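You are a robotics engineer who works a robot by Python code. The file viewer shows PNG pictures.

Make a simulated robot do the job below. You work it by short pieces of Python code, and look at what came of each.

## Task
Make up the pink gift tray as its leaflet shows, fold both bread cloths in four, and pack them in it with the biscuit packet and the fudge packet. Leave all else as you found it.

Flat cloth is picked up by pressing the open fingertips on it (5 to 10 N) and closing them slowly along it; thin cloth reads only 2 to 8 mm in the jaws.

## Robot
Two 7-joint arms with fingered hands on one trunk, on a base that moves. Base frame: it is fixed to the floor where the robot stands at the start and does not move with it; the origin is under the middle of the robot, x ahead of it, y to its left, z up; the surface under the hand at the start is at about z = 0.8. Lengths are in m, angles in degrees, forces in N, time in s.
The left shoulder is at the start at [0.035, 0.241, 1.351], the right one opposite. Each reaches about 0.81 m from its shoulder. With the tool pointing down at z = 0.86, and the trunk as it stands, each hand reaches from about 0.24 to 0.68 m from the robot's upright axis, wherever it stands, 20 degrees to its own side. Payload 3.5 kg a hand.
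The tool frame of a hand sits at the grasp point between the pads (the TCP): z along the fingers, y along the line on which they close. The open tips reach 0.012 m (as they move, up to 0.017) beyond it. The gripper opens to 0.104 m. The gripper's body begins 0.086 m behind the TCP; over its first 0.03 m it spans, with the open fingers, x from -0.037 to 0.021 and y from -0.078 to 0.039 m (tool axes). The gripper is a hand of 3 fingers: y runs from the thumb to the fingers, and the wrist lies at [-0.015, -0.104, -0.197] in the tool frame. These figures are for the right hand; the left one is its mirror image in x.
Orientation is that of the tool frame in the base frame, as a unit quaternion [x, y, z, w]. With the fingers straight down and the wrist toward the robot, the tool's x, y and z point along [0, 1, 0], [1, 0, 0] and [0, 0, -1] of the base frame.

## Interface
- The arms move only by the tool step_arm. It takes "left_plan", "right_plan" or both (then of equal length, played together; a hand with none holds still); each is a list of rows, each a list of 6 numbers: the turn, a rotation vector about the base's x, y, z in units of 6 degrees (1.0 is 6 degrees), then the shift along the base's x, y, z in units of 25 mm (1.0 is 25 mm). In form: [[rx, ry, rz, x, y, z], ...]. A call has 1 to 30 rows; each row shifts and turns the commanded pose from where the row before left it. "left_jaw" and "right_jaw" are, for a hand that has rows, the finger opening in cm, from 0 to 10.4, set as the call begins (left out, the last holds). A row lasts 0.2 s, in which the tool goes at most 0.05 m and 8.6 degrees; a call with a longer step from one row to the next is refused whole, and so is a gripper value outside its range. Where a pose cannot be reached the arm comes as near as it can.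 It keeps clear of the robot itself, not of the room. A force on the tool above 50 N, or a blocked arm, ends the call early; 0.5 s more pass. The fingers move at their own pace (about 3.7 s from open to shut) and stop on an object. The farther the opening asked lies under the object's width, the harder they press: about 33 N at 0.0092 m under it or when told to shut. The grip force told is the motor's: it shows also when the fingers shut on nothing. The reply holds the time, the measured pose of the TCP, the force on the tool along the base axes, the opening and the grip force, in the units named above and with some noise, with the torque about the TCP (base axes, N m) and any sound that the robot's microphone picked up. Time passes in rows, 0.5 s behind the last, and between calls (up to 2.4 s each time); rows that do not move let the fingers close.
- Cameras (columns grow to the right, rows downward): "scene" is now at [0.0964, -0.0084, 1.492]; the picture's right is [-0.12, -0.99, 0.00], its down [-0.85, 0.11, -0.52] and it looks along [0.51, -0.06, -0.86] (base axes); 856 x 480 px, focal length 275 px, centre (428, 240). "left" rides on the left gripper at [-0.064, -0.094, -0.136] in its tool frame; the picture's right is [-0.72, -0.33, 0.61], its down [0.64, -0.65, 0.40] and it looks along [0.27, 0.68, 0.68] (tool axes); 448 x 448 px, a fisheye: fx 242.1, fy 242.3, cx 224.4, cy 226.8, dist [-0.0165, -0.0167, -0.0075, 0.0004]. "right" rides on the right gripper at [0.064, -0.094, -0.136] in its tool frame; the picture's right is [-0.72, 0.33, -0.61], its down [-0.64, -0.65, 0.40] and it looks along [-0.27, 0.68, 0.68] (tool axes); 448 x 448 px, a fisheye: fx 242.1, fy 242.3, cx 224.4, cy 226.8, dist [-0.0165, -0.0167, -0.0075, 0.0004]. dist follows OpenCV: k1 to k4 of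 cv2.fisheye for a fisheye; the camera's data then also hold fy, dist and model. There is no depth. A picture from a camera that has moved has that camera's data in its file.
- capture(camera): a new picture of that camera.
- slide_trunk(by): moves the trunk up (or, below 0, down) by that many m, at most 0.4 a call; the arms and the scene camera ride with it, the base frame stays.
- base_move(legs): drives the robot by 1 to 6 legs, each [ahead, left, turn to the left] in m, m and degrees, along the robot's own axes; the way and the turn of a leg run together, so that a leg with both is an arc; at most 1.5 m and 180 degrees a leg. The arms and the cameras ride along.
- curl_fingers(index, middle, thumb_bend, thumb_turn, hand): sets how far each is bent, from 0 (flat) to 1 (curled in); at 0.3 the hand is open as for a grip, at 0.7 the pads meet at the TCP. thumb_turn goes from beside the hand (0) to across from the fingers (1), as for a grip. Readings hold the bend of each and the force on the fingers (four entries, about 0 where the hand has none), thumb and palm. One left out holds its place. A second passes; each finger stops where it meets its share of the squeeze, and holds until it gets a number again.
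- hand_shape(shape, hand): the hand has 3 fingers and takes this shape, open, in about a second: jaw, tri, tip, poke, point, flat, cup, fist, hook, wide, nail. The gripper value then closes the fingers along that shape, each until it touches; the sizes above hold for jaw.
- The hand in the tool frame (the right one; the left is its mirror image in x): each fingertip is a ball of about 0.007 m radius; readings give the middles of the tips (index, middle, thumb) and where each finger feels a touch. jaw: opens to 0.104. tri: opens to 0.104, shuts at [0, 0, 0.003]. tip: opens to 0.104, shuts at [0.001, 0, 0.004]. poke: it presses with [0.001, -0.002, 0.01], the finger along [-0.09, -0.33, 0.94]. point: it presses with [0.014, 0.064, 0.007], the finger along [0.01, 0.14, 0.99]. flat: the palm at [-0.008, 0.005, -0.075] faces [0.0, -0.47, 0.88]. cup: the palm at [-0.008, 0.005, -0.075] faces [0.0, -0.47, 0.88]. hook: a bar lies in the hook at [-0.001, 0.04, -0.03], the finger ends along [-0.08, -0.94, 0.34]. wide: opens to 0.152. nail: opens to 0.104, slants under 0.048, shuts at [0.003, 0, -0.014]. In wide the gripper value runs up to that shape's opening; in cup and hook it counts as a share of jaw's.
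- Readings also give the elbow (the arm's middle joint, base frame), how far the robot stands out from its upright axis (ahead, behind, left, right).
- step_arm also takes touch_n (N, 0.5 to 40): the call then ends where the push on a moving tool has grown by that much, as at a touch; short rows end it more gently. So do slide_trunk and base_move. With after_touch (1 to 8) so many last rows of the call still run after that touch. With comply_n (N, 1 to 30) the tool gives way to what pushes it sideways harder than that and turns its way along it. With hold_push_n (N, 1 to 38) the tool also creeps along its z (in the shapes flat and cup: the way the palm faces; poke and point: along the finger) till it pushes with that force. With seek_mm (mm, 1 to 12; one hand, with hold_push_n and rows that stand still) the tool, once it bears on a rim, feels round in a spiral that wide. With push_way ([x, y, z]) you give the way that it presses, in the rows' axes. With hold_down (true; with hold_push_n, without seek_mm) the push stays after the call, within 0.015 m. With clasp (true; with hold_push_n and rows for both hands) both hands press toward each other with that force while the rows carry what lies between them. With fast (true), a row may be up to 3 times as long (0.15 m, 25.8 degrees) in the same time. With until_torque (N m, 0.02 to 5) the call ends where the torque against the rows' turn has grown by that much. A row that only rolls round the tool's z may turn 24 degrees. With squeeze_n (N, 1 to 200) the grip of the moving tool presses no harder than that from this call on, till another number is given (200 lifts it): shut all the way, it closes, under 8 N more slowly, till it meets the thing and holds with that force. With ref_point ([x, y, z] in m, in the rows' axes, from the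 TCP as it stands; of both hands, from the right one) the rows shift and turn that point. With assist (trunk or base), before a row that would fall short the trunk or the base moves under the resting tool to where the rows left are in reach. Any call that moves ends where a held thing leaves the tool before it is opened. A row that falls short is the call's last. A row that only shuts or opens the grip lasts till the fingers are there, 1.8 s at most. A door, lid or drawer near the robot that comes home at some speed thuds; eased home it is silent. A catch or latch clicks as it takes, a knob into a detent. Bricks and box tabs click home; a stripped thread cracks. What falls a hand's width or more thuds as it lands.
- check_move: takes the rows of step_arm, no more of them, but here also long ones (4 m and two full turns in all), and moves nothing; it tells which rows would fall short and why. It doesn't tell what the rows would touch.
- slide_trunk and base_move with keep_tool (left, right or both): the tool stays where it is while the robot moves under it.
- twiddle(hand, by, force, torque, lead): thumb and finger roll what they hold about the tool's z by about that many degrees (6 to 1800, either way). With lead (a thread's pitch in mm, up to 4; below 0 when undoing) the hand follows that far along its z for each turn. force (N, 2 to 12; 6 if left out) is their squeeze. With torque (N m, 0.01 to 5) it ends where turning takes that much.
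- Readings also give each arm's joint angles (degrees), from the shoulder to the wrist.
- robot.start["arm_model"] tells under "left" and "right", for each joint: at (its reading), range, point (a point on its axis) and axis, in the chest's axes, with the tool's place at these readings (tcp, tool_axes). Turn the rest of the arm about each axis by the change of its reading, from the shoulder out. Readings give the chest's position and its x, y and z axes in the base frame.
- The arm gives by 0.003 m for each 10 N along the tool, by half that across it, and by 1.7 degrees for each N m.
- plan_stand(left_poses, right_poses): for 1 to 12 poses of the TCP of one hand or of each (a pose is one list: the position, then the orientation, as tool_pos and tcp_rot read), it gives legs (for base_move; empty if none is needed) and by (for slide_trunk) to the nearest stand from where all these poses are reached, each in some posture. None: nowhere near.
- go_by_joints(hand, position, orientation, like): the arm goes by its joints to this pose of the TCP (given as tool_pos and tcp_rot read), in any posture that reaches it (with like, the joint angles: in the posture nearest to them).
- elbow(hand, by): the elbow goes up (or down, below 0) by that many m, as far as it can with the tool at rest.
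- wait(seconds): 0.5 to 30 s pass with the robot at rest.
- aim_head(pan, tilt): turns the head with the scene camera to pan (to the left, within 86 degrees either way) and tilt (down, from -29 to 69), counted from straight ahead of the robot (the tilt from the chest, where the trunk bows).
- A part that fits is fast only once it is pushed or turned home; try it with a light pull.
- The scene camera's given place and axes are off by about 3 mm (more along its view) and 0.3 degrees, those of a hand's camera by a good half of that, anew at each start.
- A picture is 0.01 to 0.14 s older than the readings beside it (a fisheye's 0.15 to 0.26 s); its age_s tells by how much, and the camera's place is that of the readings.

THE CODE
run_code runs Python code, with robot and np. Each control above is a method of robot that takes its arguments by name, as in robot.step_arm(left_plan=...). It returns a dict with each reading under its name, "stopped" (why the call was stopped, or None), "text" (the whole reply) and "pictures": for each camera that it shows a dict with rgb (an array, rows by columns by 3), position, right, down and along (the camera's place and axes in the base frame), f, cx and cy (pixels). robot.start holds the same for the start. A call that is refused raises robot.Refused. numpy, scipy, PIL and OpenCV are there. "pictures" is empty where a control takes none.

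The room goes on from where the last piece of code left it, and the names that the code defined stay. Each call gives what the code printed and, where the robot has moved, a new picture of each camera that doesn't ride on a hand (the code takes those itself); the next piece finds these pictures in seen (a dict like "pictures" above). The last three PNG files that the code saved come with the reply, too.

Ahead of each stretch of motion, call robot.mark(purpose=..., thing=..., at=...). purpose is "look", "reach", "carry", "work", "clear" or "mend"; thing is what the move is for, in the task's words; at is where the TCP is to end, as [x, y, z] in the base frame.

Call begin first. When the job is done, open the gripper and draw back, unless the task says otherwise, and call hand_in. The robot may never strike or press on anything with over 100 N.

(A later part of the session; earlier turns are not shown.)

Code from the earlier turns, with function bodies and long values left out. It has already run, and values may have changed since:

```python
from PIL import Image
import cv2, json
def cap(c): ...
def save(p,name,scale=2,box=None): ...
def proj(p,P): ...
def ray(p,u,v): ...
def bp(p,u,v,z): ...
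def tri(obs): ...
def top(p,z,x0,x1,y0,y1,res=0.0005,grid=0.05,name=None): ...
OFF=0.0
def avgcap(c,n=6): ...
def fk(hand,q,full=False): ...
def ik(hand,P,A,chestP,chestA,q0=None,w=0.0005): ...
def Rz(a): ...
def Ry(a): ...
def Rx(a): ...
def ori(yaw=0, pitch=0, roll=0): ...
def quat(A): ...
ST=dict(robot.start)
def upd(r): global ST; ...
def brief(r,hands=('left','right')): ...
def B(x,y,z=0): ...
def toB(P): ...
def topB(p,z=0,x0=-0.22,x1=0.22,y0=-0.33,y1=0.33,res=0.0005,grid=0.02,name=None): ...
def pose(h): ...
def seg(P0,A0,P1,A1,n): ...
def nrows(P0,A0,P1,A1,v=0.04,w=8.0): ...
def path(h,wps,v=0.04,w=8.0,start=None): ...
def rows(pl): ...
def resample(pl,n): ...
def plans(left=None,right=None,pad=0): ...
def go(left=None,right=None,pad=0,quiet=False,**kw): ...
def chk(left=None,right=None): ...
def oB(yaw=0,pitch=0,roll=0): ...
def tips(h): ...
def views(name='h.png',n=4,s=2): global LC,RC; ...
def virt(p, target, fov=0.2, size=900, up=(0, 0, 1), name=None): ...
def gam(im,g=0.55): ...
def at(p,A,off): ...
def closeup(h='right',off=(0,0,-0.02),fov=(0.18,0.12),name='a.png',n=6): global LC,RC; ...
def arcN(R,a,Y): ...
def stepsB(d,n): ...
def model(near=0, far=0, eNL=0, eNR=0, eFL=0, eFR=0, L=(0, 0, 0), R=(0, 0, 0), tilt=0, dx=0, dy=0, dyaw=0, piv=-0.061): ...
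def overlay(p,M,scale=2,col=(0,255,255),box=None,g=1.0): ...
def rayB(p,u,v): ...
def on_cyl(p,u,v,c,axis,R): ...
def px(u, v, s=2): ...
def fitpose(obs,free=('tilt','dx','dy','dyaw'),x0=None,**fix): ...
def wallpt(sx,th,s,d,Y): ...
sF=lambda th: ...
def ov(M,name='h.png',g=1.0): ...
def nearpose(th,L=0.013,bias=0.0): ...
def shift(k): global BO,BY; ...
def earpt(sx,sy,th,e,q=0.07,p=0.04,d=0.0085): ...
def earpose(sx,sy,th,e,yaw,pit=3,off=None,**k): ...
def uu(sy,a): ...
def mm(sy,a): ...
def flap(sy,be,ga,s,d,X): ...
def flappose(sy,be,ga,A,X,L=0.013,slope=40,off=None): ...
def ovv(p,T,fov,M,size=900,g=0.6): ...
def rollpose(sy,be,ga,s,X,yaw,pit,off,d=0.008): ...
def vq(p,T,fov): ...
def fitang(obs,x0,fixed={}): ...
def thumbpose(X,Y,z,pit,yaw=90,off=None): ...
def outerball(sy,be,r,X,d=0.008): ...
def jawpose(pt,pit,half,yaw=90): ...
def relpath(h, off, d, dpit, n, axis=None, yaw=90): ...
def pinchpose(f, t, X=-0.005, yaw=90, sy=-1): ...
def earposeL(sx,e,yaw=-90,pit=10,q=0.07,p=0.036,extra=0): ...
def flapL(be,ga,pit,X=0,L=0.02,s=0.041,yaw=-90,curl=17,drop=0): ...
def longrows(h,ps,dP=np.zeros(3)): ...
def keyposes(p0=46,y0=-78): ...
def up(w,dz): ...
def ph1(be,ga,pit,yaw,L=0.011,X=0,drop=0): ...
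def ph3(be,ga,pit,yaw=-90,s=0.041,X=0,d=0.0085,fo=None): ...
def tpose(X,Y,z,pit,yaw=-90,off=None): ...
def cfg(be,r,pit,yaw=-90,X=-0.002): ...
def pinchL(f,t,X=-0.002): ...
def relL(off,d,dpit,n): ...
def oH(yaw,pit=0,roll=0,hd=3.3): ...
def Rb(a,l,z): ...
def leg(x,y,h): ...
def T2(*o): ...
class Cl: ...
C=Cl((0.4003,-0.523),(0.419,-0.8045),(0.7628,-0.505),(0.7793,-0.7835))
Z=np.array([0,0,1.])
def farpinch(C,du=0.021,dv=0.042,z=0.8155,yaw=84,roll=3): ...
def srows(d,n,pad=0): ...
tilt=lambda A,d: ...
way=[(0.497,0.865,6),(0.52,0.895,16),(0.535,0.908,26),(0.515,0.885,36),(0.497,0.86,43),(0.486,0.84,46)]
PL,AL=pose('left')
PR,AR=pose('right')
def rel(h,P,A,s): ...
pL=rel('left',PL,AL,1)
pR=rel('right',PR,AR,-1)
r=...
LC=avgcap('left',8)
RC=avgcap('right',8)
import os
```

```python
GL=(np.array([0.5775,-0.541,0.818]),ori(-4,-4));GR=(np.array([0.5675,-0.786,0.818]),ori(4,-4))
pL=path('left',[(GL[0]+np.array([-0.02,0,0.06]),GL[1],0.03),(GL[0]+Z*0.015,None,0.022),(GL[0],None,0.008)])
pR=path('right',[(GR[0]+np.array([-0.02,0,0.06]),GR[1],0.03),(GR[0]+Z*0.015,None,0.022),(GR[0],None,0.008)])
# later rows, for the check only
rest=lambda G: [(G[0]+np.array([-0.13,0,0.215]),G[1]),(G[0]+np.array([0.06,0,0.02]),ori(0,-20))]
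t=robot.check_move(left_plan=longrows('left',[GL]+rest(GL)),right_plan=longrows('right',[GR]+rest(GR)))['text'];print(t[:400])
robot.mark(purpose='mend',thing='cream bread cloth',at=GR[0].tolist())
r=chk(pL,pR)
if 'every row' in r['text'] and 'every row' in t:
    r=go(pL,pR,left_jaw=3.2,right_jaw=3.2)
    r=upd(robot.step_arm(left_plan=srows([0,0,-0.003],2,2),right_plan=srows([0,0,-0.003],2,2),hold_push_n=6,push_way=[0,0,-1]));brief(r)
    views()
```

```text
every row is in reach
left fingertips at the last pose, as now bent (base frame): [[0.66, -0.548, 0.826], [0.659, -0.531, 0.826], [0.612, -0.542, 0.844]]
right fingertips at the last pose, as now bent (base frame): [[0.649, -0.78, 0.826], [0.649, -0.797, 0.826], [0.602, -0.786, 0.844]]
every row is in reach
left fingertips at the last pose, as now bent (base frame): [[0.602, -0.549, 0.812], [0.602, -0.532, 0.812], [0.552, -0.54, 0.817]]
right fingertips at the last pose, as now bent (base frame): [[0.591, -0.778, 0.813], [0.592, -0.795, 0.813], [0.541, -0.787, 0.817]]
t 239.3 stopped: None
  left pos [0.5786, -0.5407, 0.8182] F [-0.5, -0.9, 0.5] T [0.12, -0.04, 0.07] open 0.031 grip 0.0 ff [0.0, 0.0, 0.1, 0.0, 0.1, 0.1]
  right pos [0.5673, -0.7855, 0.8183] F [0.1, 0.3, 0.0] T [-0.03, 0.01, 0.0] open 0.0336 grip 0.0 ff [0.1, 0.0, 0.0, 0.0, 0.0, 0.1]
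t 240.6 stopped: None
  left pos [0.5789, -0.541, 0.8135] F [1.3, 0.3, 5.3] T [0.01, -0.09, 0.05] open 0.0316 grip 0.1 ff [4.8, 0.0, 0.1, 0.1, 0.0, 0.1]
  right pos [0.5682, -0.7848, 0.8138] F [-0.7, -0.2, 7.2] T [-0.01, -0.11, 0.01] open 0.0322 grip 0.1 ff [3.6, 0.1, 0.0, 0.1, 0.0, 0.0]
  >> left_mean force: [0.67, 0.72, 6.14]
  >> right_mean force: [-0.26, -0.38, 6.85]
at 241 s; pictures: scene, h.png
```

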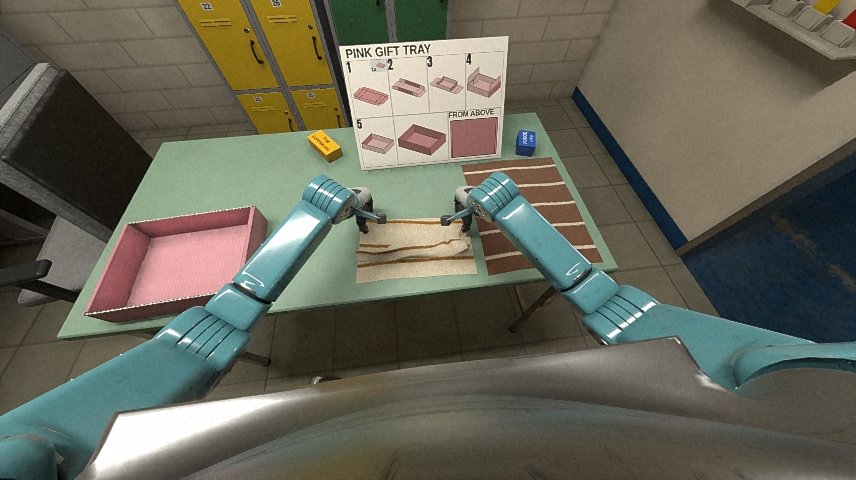

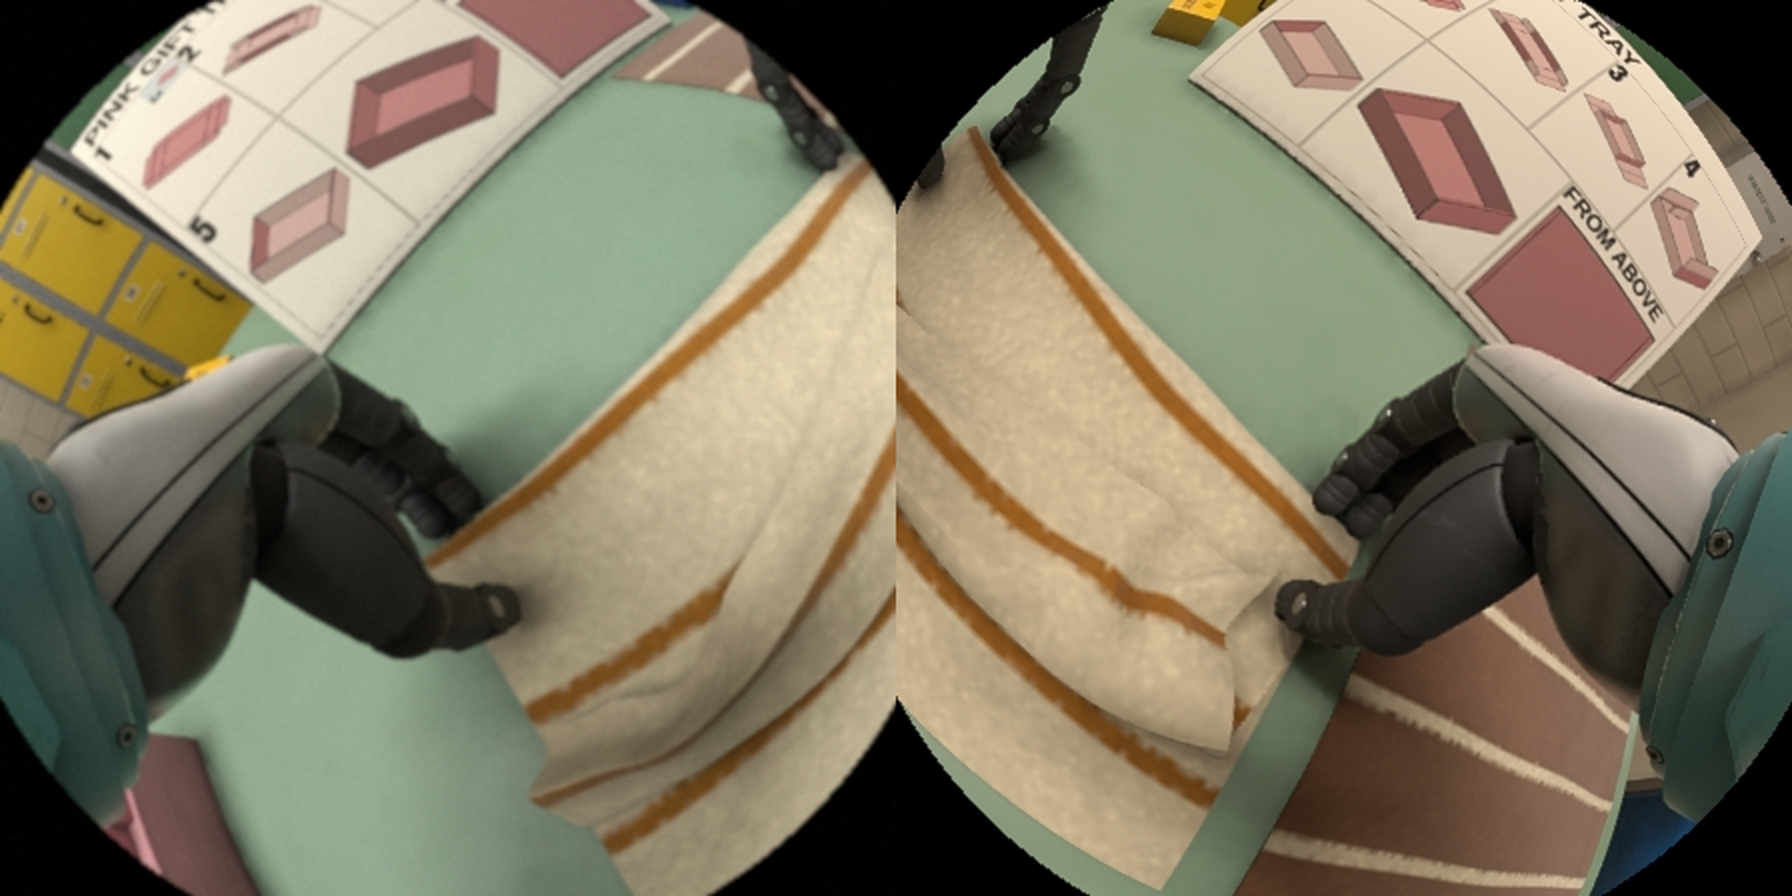

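```python
r=upd(robot.step_arm(left_plan=[[0]*6]*8,right_plan=[[0]*6]*8,left_jaw=0,right_jaw=0,squeeze_n=12,hold_push_n=6,push_way=[0,0,-1]));brief(r)
print(r['left_fingertips'],r['right_fingertips'])
views()
```

```text
t 244.0 stopped: None
  left pos [0.5786, -0.5417, 0.8134] F [0.5, -1.5, 5.9] T [0.04, -0.01, 0.04] open 0.0 grip 12.0 ff [0.0, 0.0, 0.0, 0.0, 0.0, 0.0]
  right pos [0.568, -0.7843, 0.8132] F [-0.8, 0.6, 5.5] T [0.08, -0.01, 0.01] open 0.0 grip 12.3 ff [0.1, 0.0, 0.1, 0.1, 0.0, 0.0]
  >> left_mean force: [0.53, -1.77, 6.1]
  >> right_mean force: [-0.41, 1.24, 5.6]
[[-0.006, 0.0055, 0.0046], [0.0115, 0.0021, 0.0042], [-0.0002, -0.0078, 0.004]] [[0.0044, 0.0, 0.0034], [-0.0105, 0.0009, 0.0047], [-0.0014, -0.0076, 0.0035]]
at 244 s; pictures: scene, h.png
```

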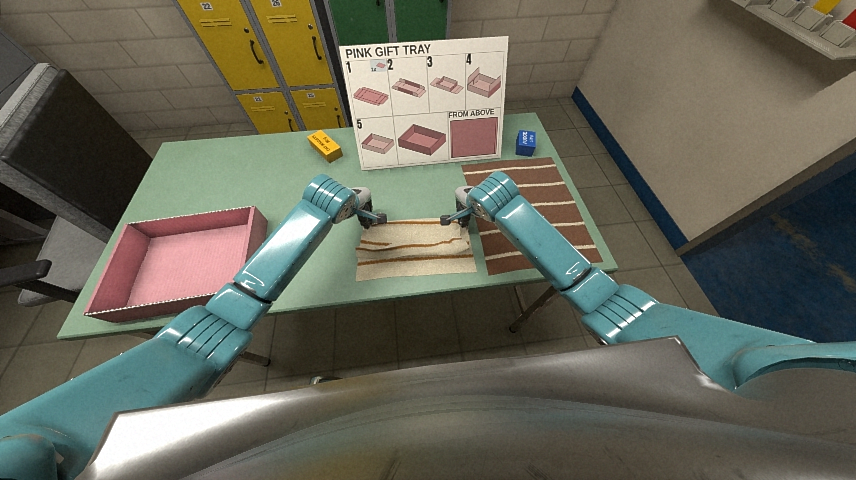

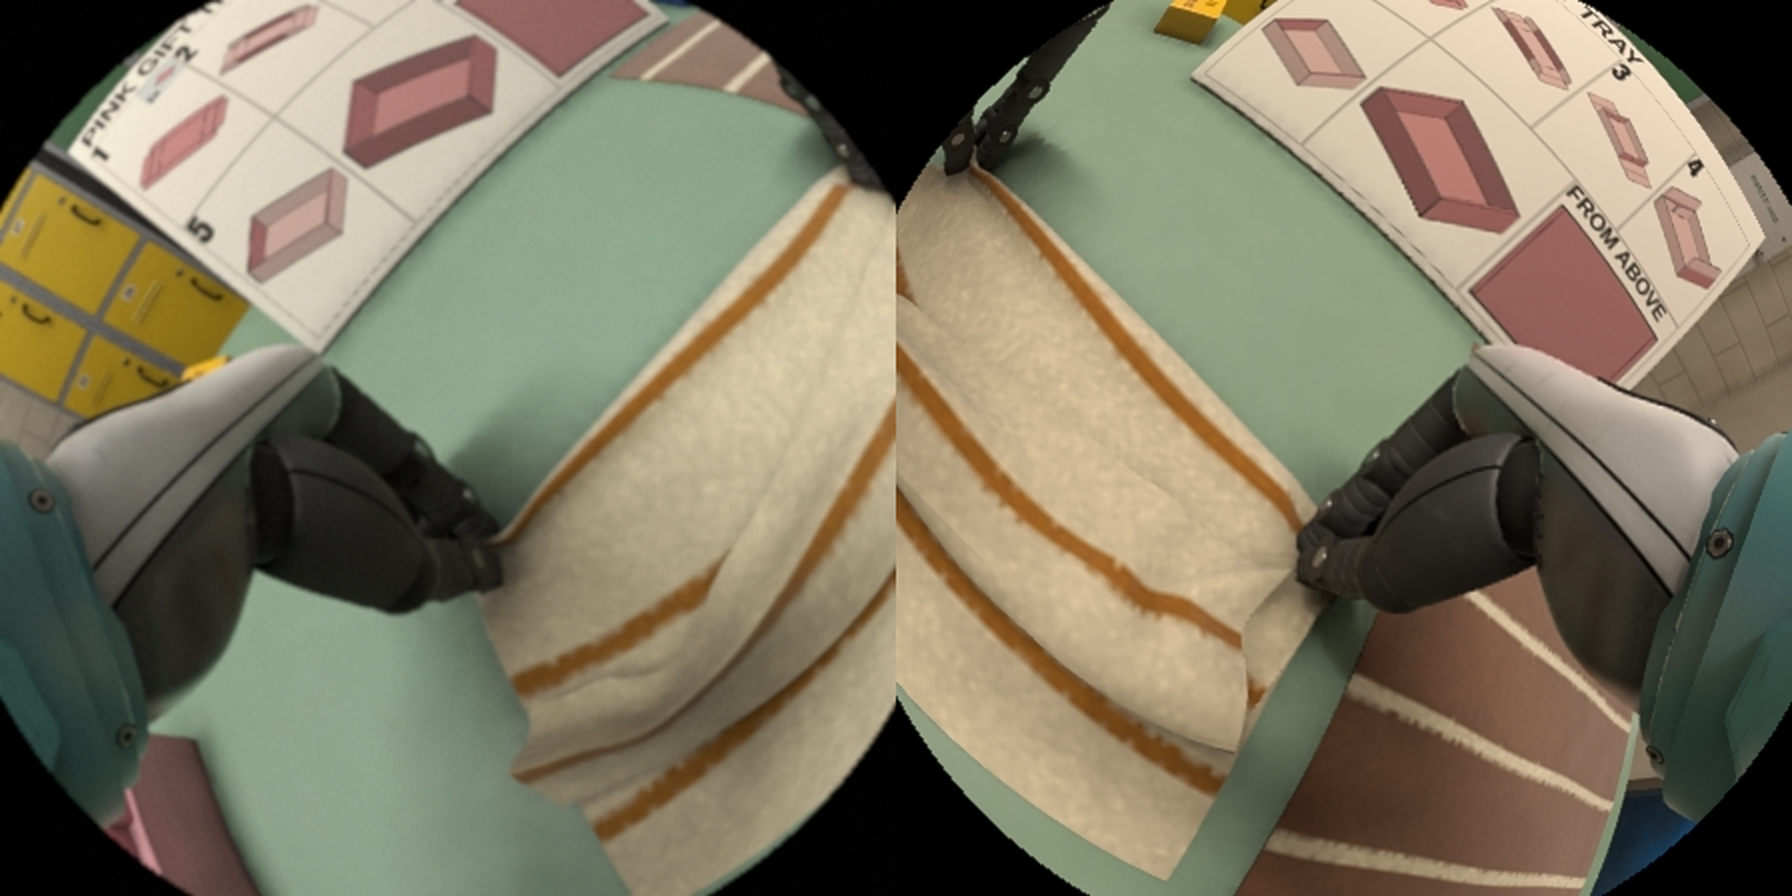

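```python
P0={h:pose(h) for h in('left','right')}
pts=[(0.003,0.02),(0.025,0.07),(0.065,0.135),(0.105,0.19),(0.12,0.22)]
pp={h:path(h,[(P0[h][0]-C.u*a+Z*z,P0[h][1],0.02 if i==0 else 0.036) for i,(a,z) in enumerate(pts)]) for h in P0}
robot.mark(purpose='mend',thing='cream bread cloth',at=pp['right'][-1][0].tolist())
r=chk(pp['left'],pp['right'])
if 'every row' in r['text']:
    r=go(pp['left'],pp['right'])
    views()
```

```text
every row is in reach
left fingertips at the last pose, as now bent (base frame): [[0.463, -0.554, 1.024], [0.46, -0.536, 1.026], [0.45, -0.547, 1.026]]
right fingertips at the last pose, as now bent (base frame): [[0.447, -0.788, 1.027], [0.449, -0.803, 1.026], [0.44, -0.793, 1.028]]
t 246.5 stopped: None
  left pos [0.4578, -0.5478, 1.03] F [0.1, 0.0, -0.3] T [-0.04, 0.04, -0.02] open 0.0 grip 12.1 ff [0.0, 0.0, 0.0, 0.0, 0.0, 0.0]
  right pos [0.4471, -0.7918, 1.03] F [0.1, -0.2, -0.4] T [0.05, 0.01, 0.03] open 0.0 grip 11.8 ff [0.0, 0.0, 0.0, 0.1, 0.0, 0.1]
at 248 s; pictures: scene, h.png
```

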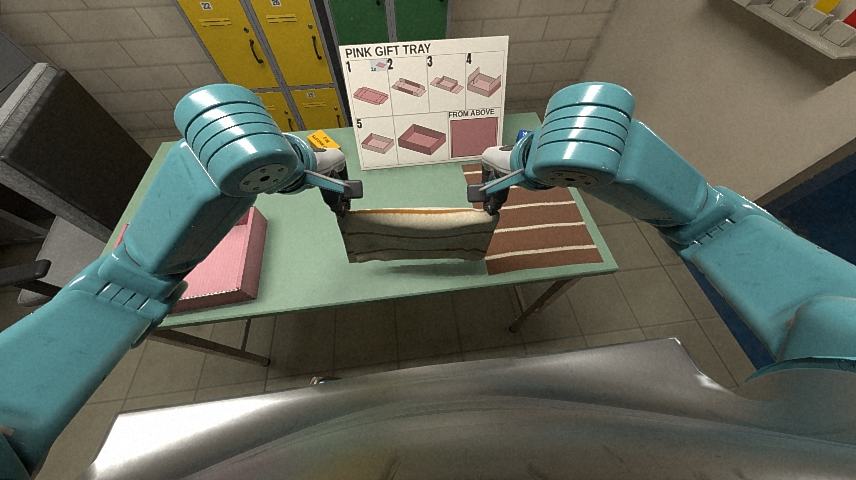

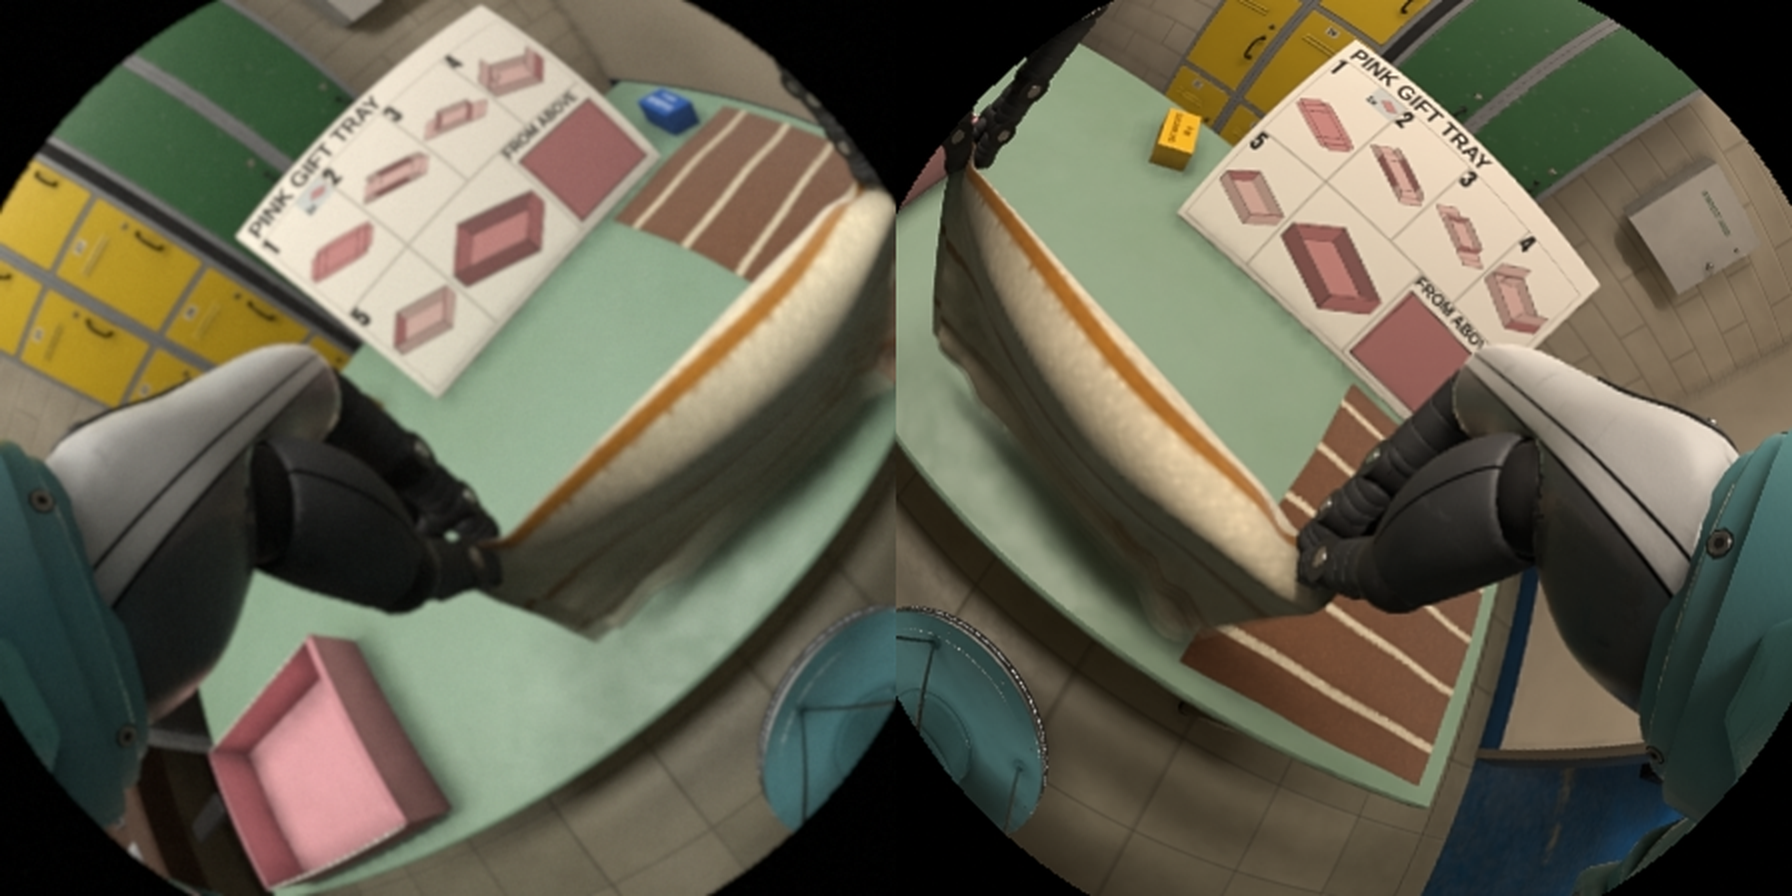

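```python
SC=avgcap('scene',10);LC=avgcap('left',8);RC=avgcap('right',8)
brief(ST)
def frontview(p,x,y0,y1,z0,z1,res=0.0004,g=0.55):
    ys=np.arange(y1,y0,-res);zs=np.arange(z1,z0,-res);Y,Zz=np.meshgrid(ys,zs)
    W=np.stack([np.full_like(Y,x),Y,Zz],-1);uv=proj(p,W).astype(np.float32)
    im=gam(cv2.remap(p['rgb'],uv[...,0]-OFF,uv[...,1]-OFF,cv2.INTER_CUBIC),g).copy()
    for z in np.arange(np.ceil(z0/0.04)*0.04,z1,0.04): k=int((z1-z)/res);cv2.line(im,(0,k),(30,k),(0,0,255),1);cv2.putText(im,'%.2f'%z,(2,k-2),0,0.45,(0,0,200),1)
    return im
Image.fromarray(frontview(SC,0.452,-0.86,-0.48,0.78,1.06)).save('a.png')
Image.fromarray(np.hstack([ovv(LC,[0.45,-0.66,0.88],0.3,None,g=0.45),ovv(RC,[0.45,-0.68,0.88],0.3,None,g=0.45)])).save('b.png')
```

```text
t 246.5 stopped: None
  left pos [0.4578, -0.5478, 1.03] F [0.1, 0.0, -0.3] T [-0.04, 0.04, -0.02] open 0.0 grip 12.1 ff [0.0, 0.0, 0.0, 0.0, 0.0, 0.0]
  right pos [0.4471, -0.7918, 1.03] F [0.1, -0.2, -0.4] T [0.05, 0.01, 0.03] open 0.0 grip 11.8 ff [0.0, 0.0, 0.0, 0.1, 0.0, 0.1]
at 249 s; pictures: a.png, b.png
```

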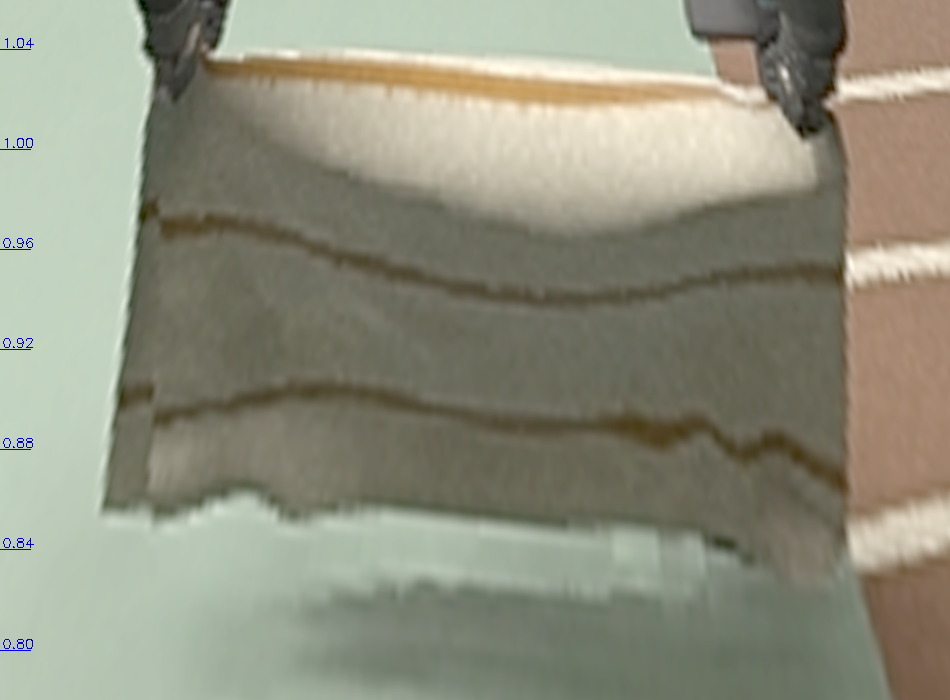

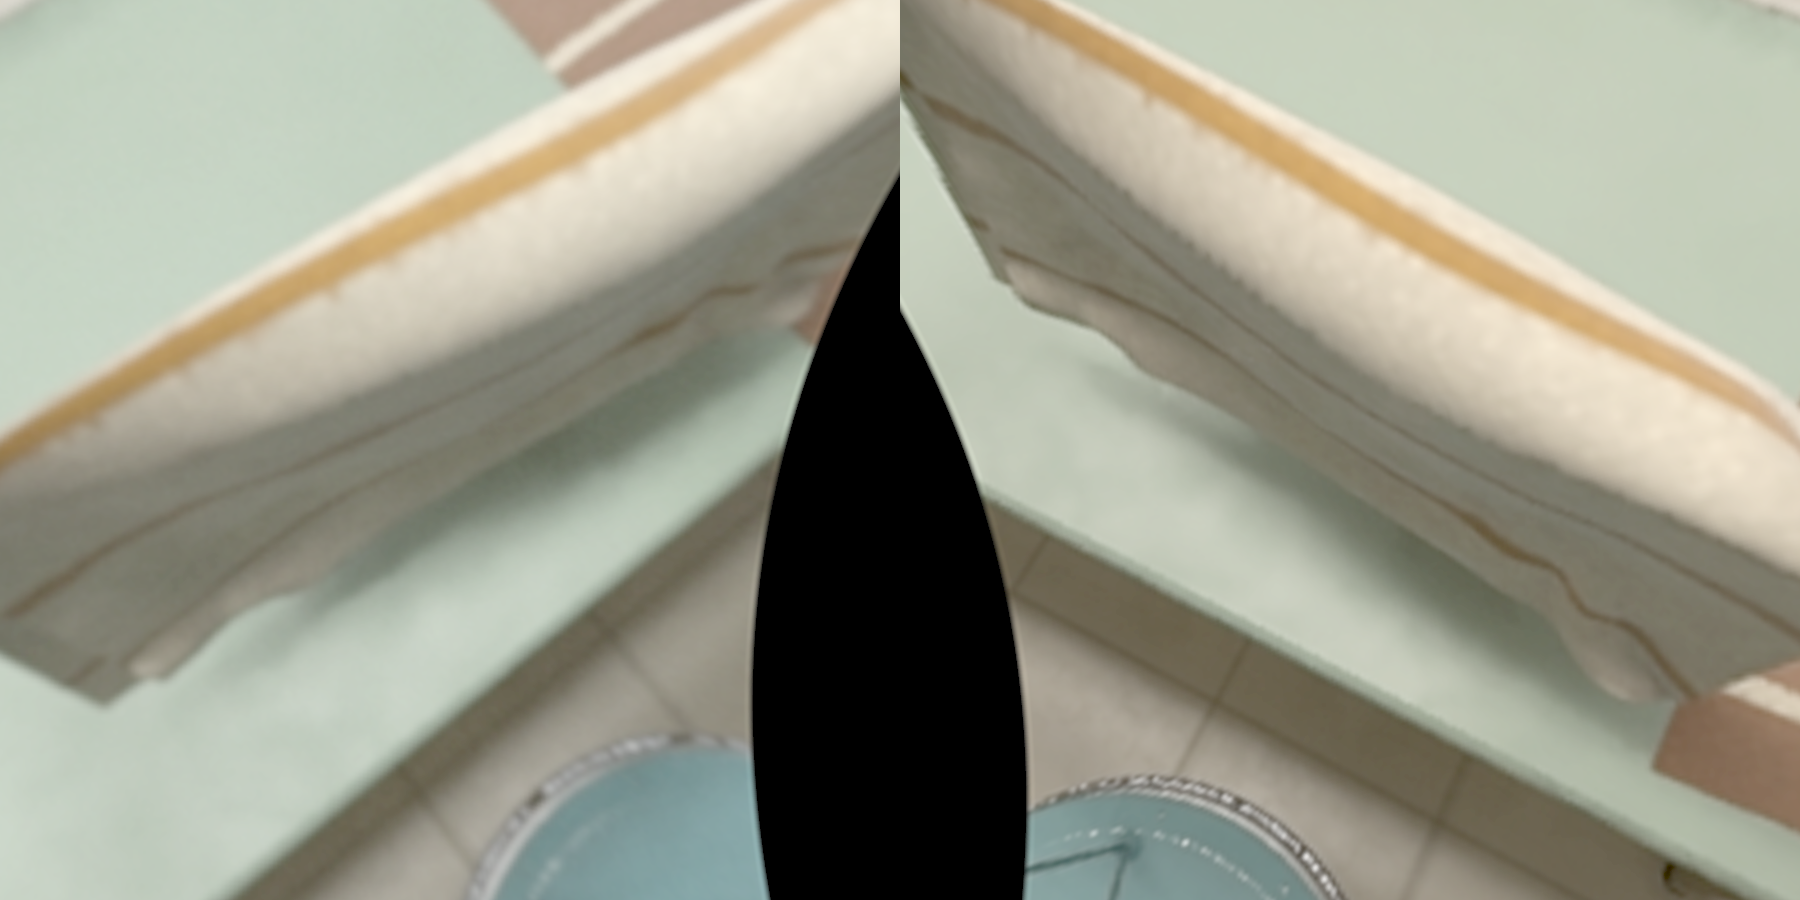

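```python
PL,AL=pose('left');PR,AR=pose('right')
way=[(0.425,1.012,0),(0.428,0.99,0),(0.455,0.962,-3),(0.50,0.92,-8),(0.55,0.872,-14),(0.585,0.84,-19),(0.607,0.823,-22)]
def layp(h,P,A,dx,dy): return path(h,[(np.array([x+dx,P[1]+dy+0.054*(x-0.45),z]),tilt(A,t),0.03) for x,z,t in way])
pL=layp('left',PL,AL,0.0,0.015);pR=layp('right',PR,AR,0.008,0.0155)
robot.mark(purpose='work',thing='cream bread cloth',at=pR[-1][0].tolist())
r=chk(pL,pR)
if 'every row' in r['text']:
    r=go(pL,pR)
    views()
    SC=avgcap('scene',10)
    top(SC,0.806,0.36,0.72,-0.9,-0.42,0.0005,0.02,'a.png')
```

```text
every row is in reach
left fingertips at the last pose, as now bent (base frame): [[0.609, -0.531, 0.816], [0.608, -0.513, 0.818], [0.599, -0.524, 0.822]]
right fingertips at the last pose, as now bent (base frame): [[0.613, -0.764, 0.82], [0.615, -0.779, 0.819], [0.607, -0.77, 0.824]]
t 252.3 stopped: None
  left pos [0.6075, -0.525, 0.8231] F [0.2, -0.7, -0.3] T [0.08, 0.03, -0.03] open 0.0 grip 11.7 ff [0.1, 0.0, 0.0, 0.0, 0.1, 0.1]
  right pos [0.6152, -0.7682, 0.8236] F [0.6, 0.3, 0.2] T [-0.11, 0.1, 0.0] open 0.0 grip 2.8 ff [0.0, 0.0, 0.0, 0.0, 0.0, 0.0]
at 253 s; pictures: scene, h.png, a.png
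```

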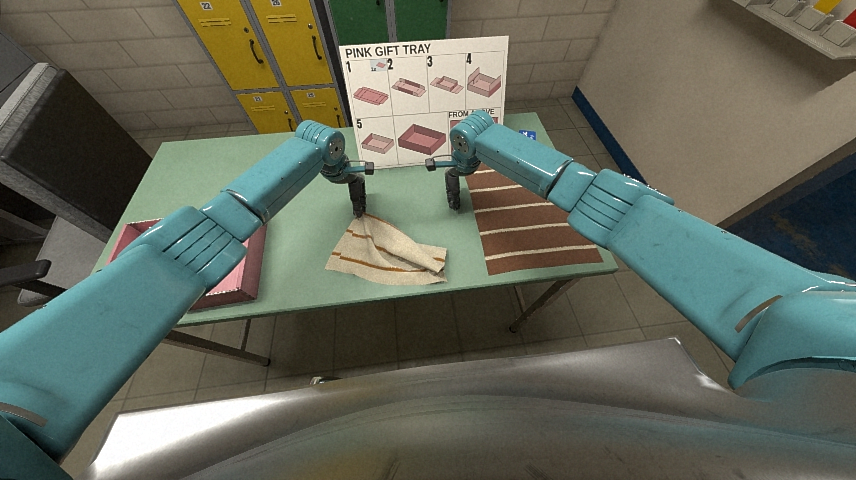

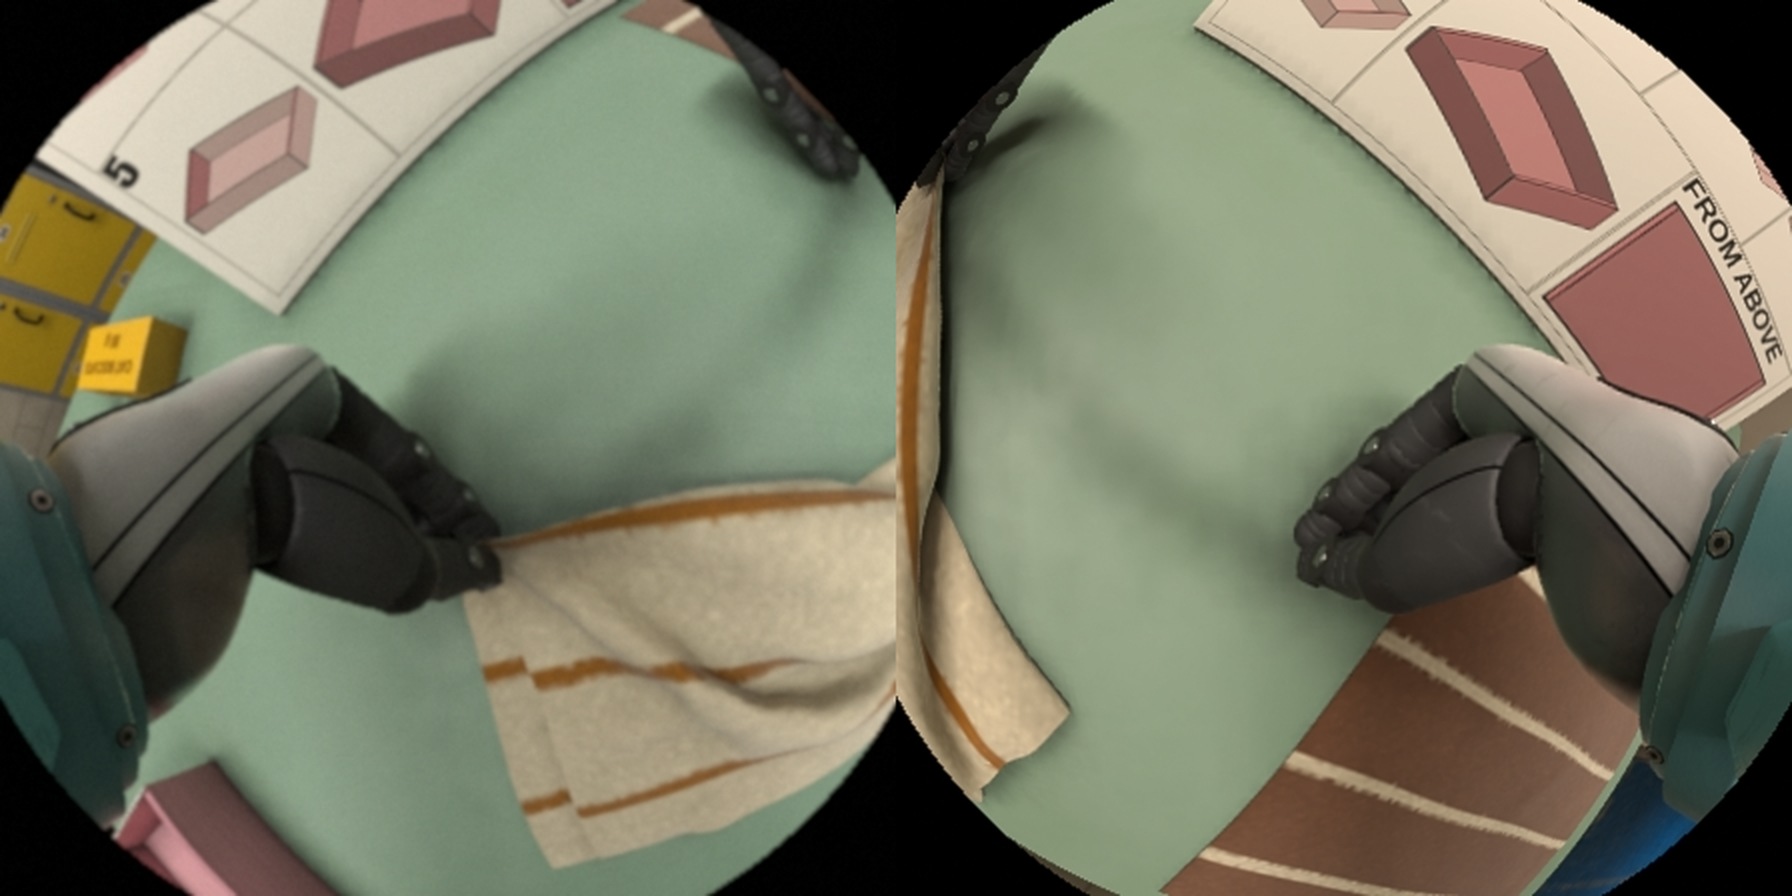

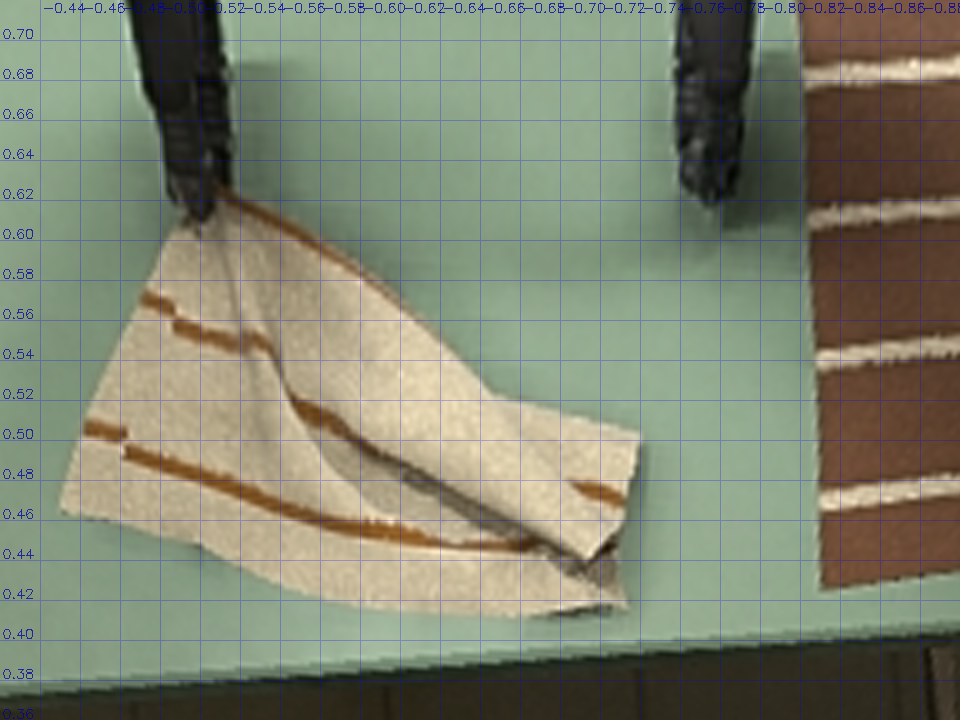

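```python
print(ST['right_fingertips'],ST['right_bend'],ST['left_fingertips'])
SC=avgcap('scene',16);LC=avgcap('left',8);RC=avgcap('right',8)
Image.fromarray(np.hstack([ovv(SC,[0.47,-0.66,0.81],0.22,None,g=1.0),ovv(RC,[0.48,-0.69,0.81],0.18,None,g=0.9)])).save('a.png')
Image.fromarray(np.hstack([ovv(LC,[0.49,-0.63,0.81],0.24,None,g=0.9)])).save('b.png')
print(RC['position'],LC['position'],SC['position'])
```

```text
[[0.0058, 0.0035, 0.0043], [-0.0117, 0.0017, 0.0044], [-0.0008, -0.0061, 0.0034]] [0.71, 0.71, 0.7, 1.0] [[-0.0057, 0.0052, 0.0044], [0.0115, 0.0021, 0.0042], [0.0001, -0.0075, 0.0033]]
[ 0.5849 -0.7065  0.9854] [ 0.5789 -0.5788  0.9891] [ 0.1747 -0.6754  1.391 ]
at 253 s; pictures: a.png, b.png
```

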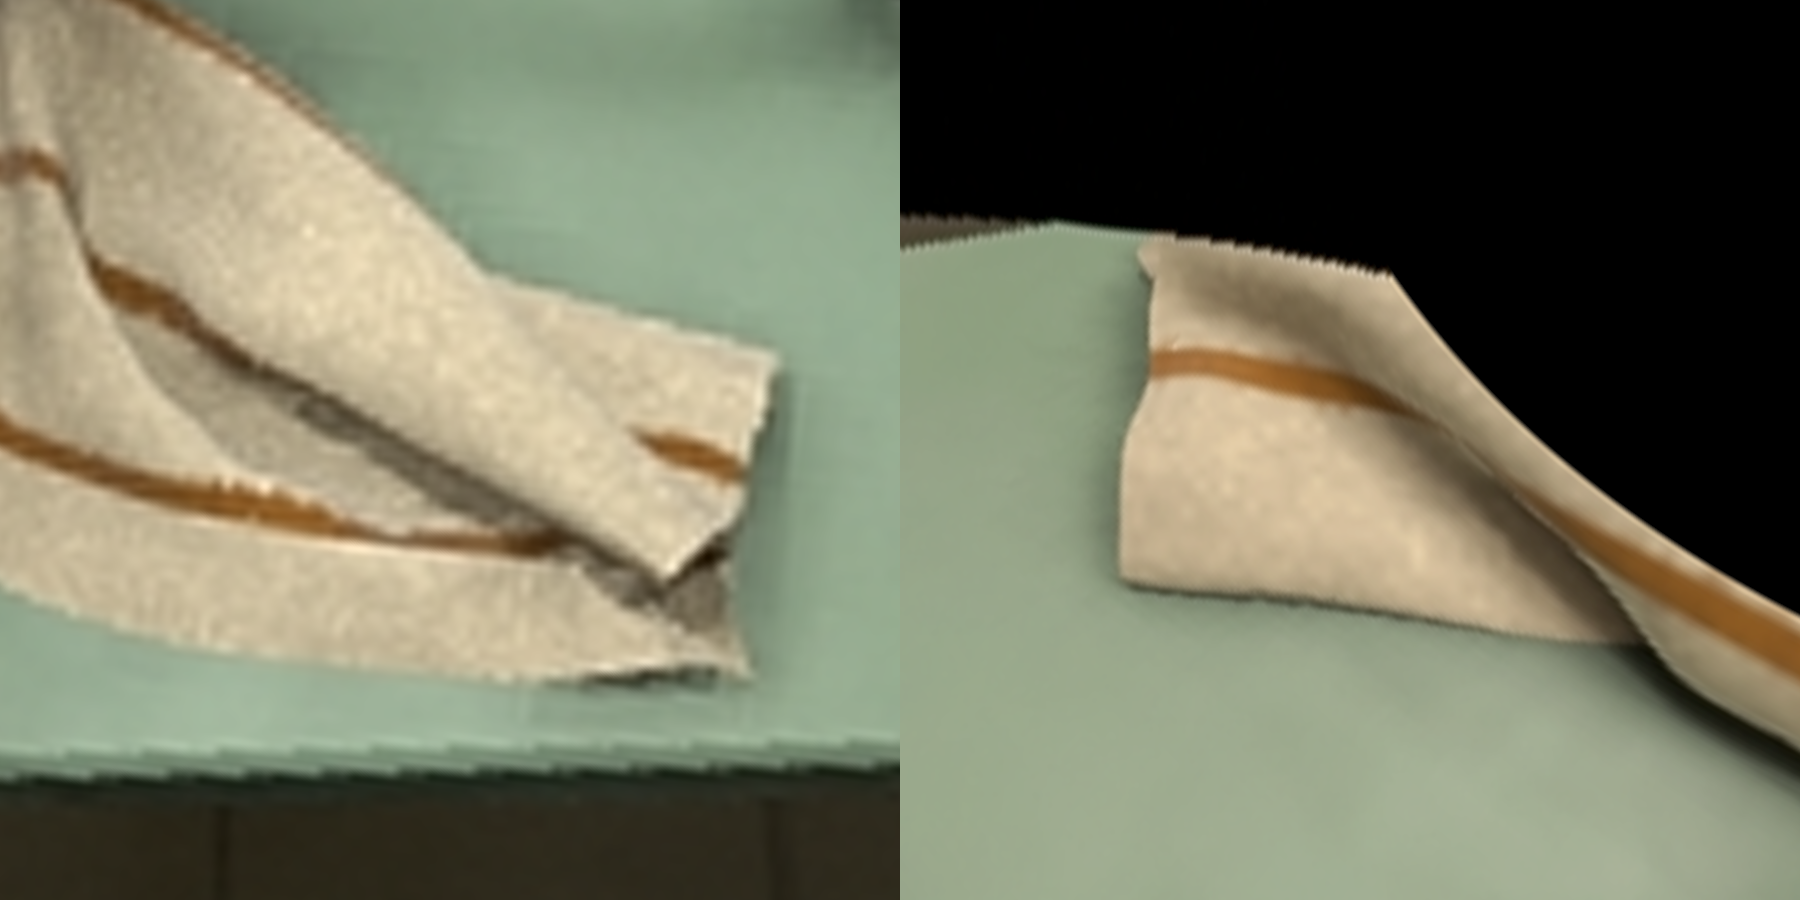

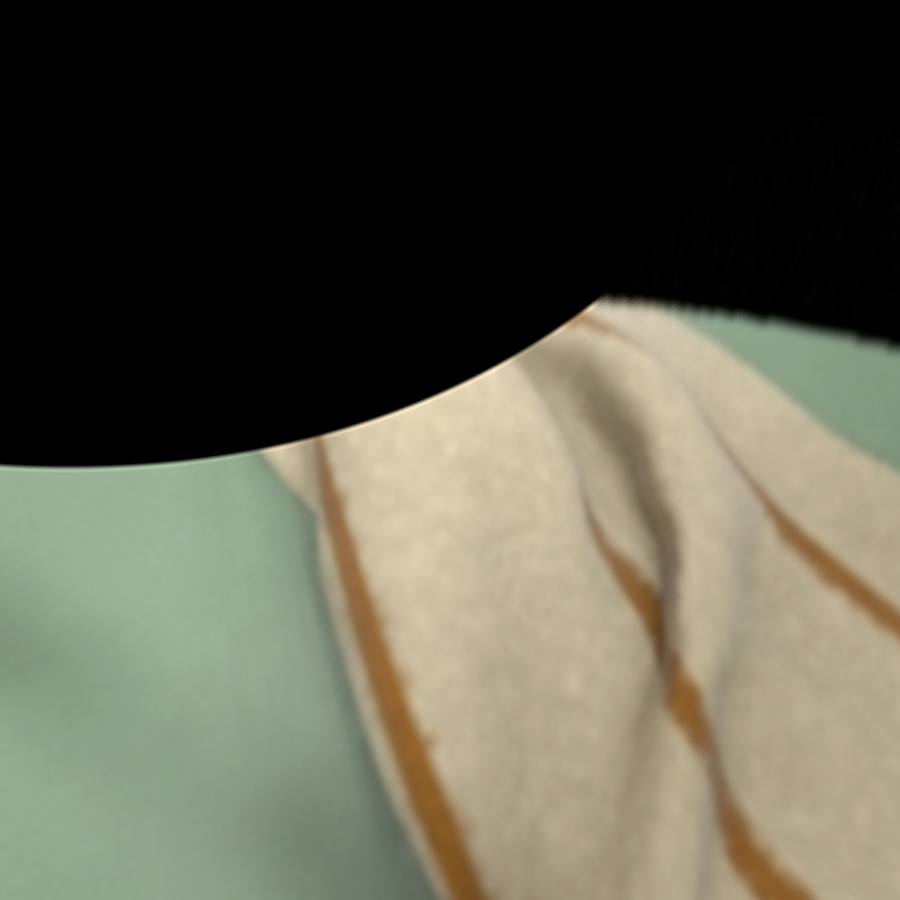

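```python
for z in (0.804,0.812):
    print(z,[bp(*px(u,v),z).round(3)[:2].tolist() for u,v in((1068,712),(1000,628),(938,497),(1000,765),(985,797))])
q=virt(SC,[0.47,-0.66,0.81],0.22,900);q2=virt(RC,[0.48,-0.69,0.81],0.18,900)
print('corner',T2((q,778,355),(q2,220,580)).round(4),'stripe end',T2((q,742,470),(q2,252,362)).round(4),'ridge end',T2((q,665,580),(q2,240,258)).round(4))
top(RC,0.808,0.40,0.66,-0.82,-0.56,0.0003,0.02,'a.png');
```

```text
0.804 [[0.497, -0.737], [0.506, -0.697], [0.525, -0.646], [0.448, -0.728], [0.421, -0.731]]
0.812 [[0.501, -0.736], [0.51, -0.697], [0.528, -0.648], [0.454, -0.727], [0.428, -0.73]]
corner [ 0.5009 -0.7385  0.8093] stripe end [ 0.4616 -0.7282  0.8228] ridge end [ 0.4334 -0.7199  0.8214]
at 253 s; pictures: a.png
```

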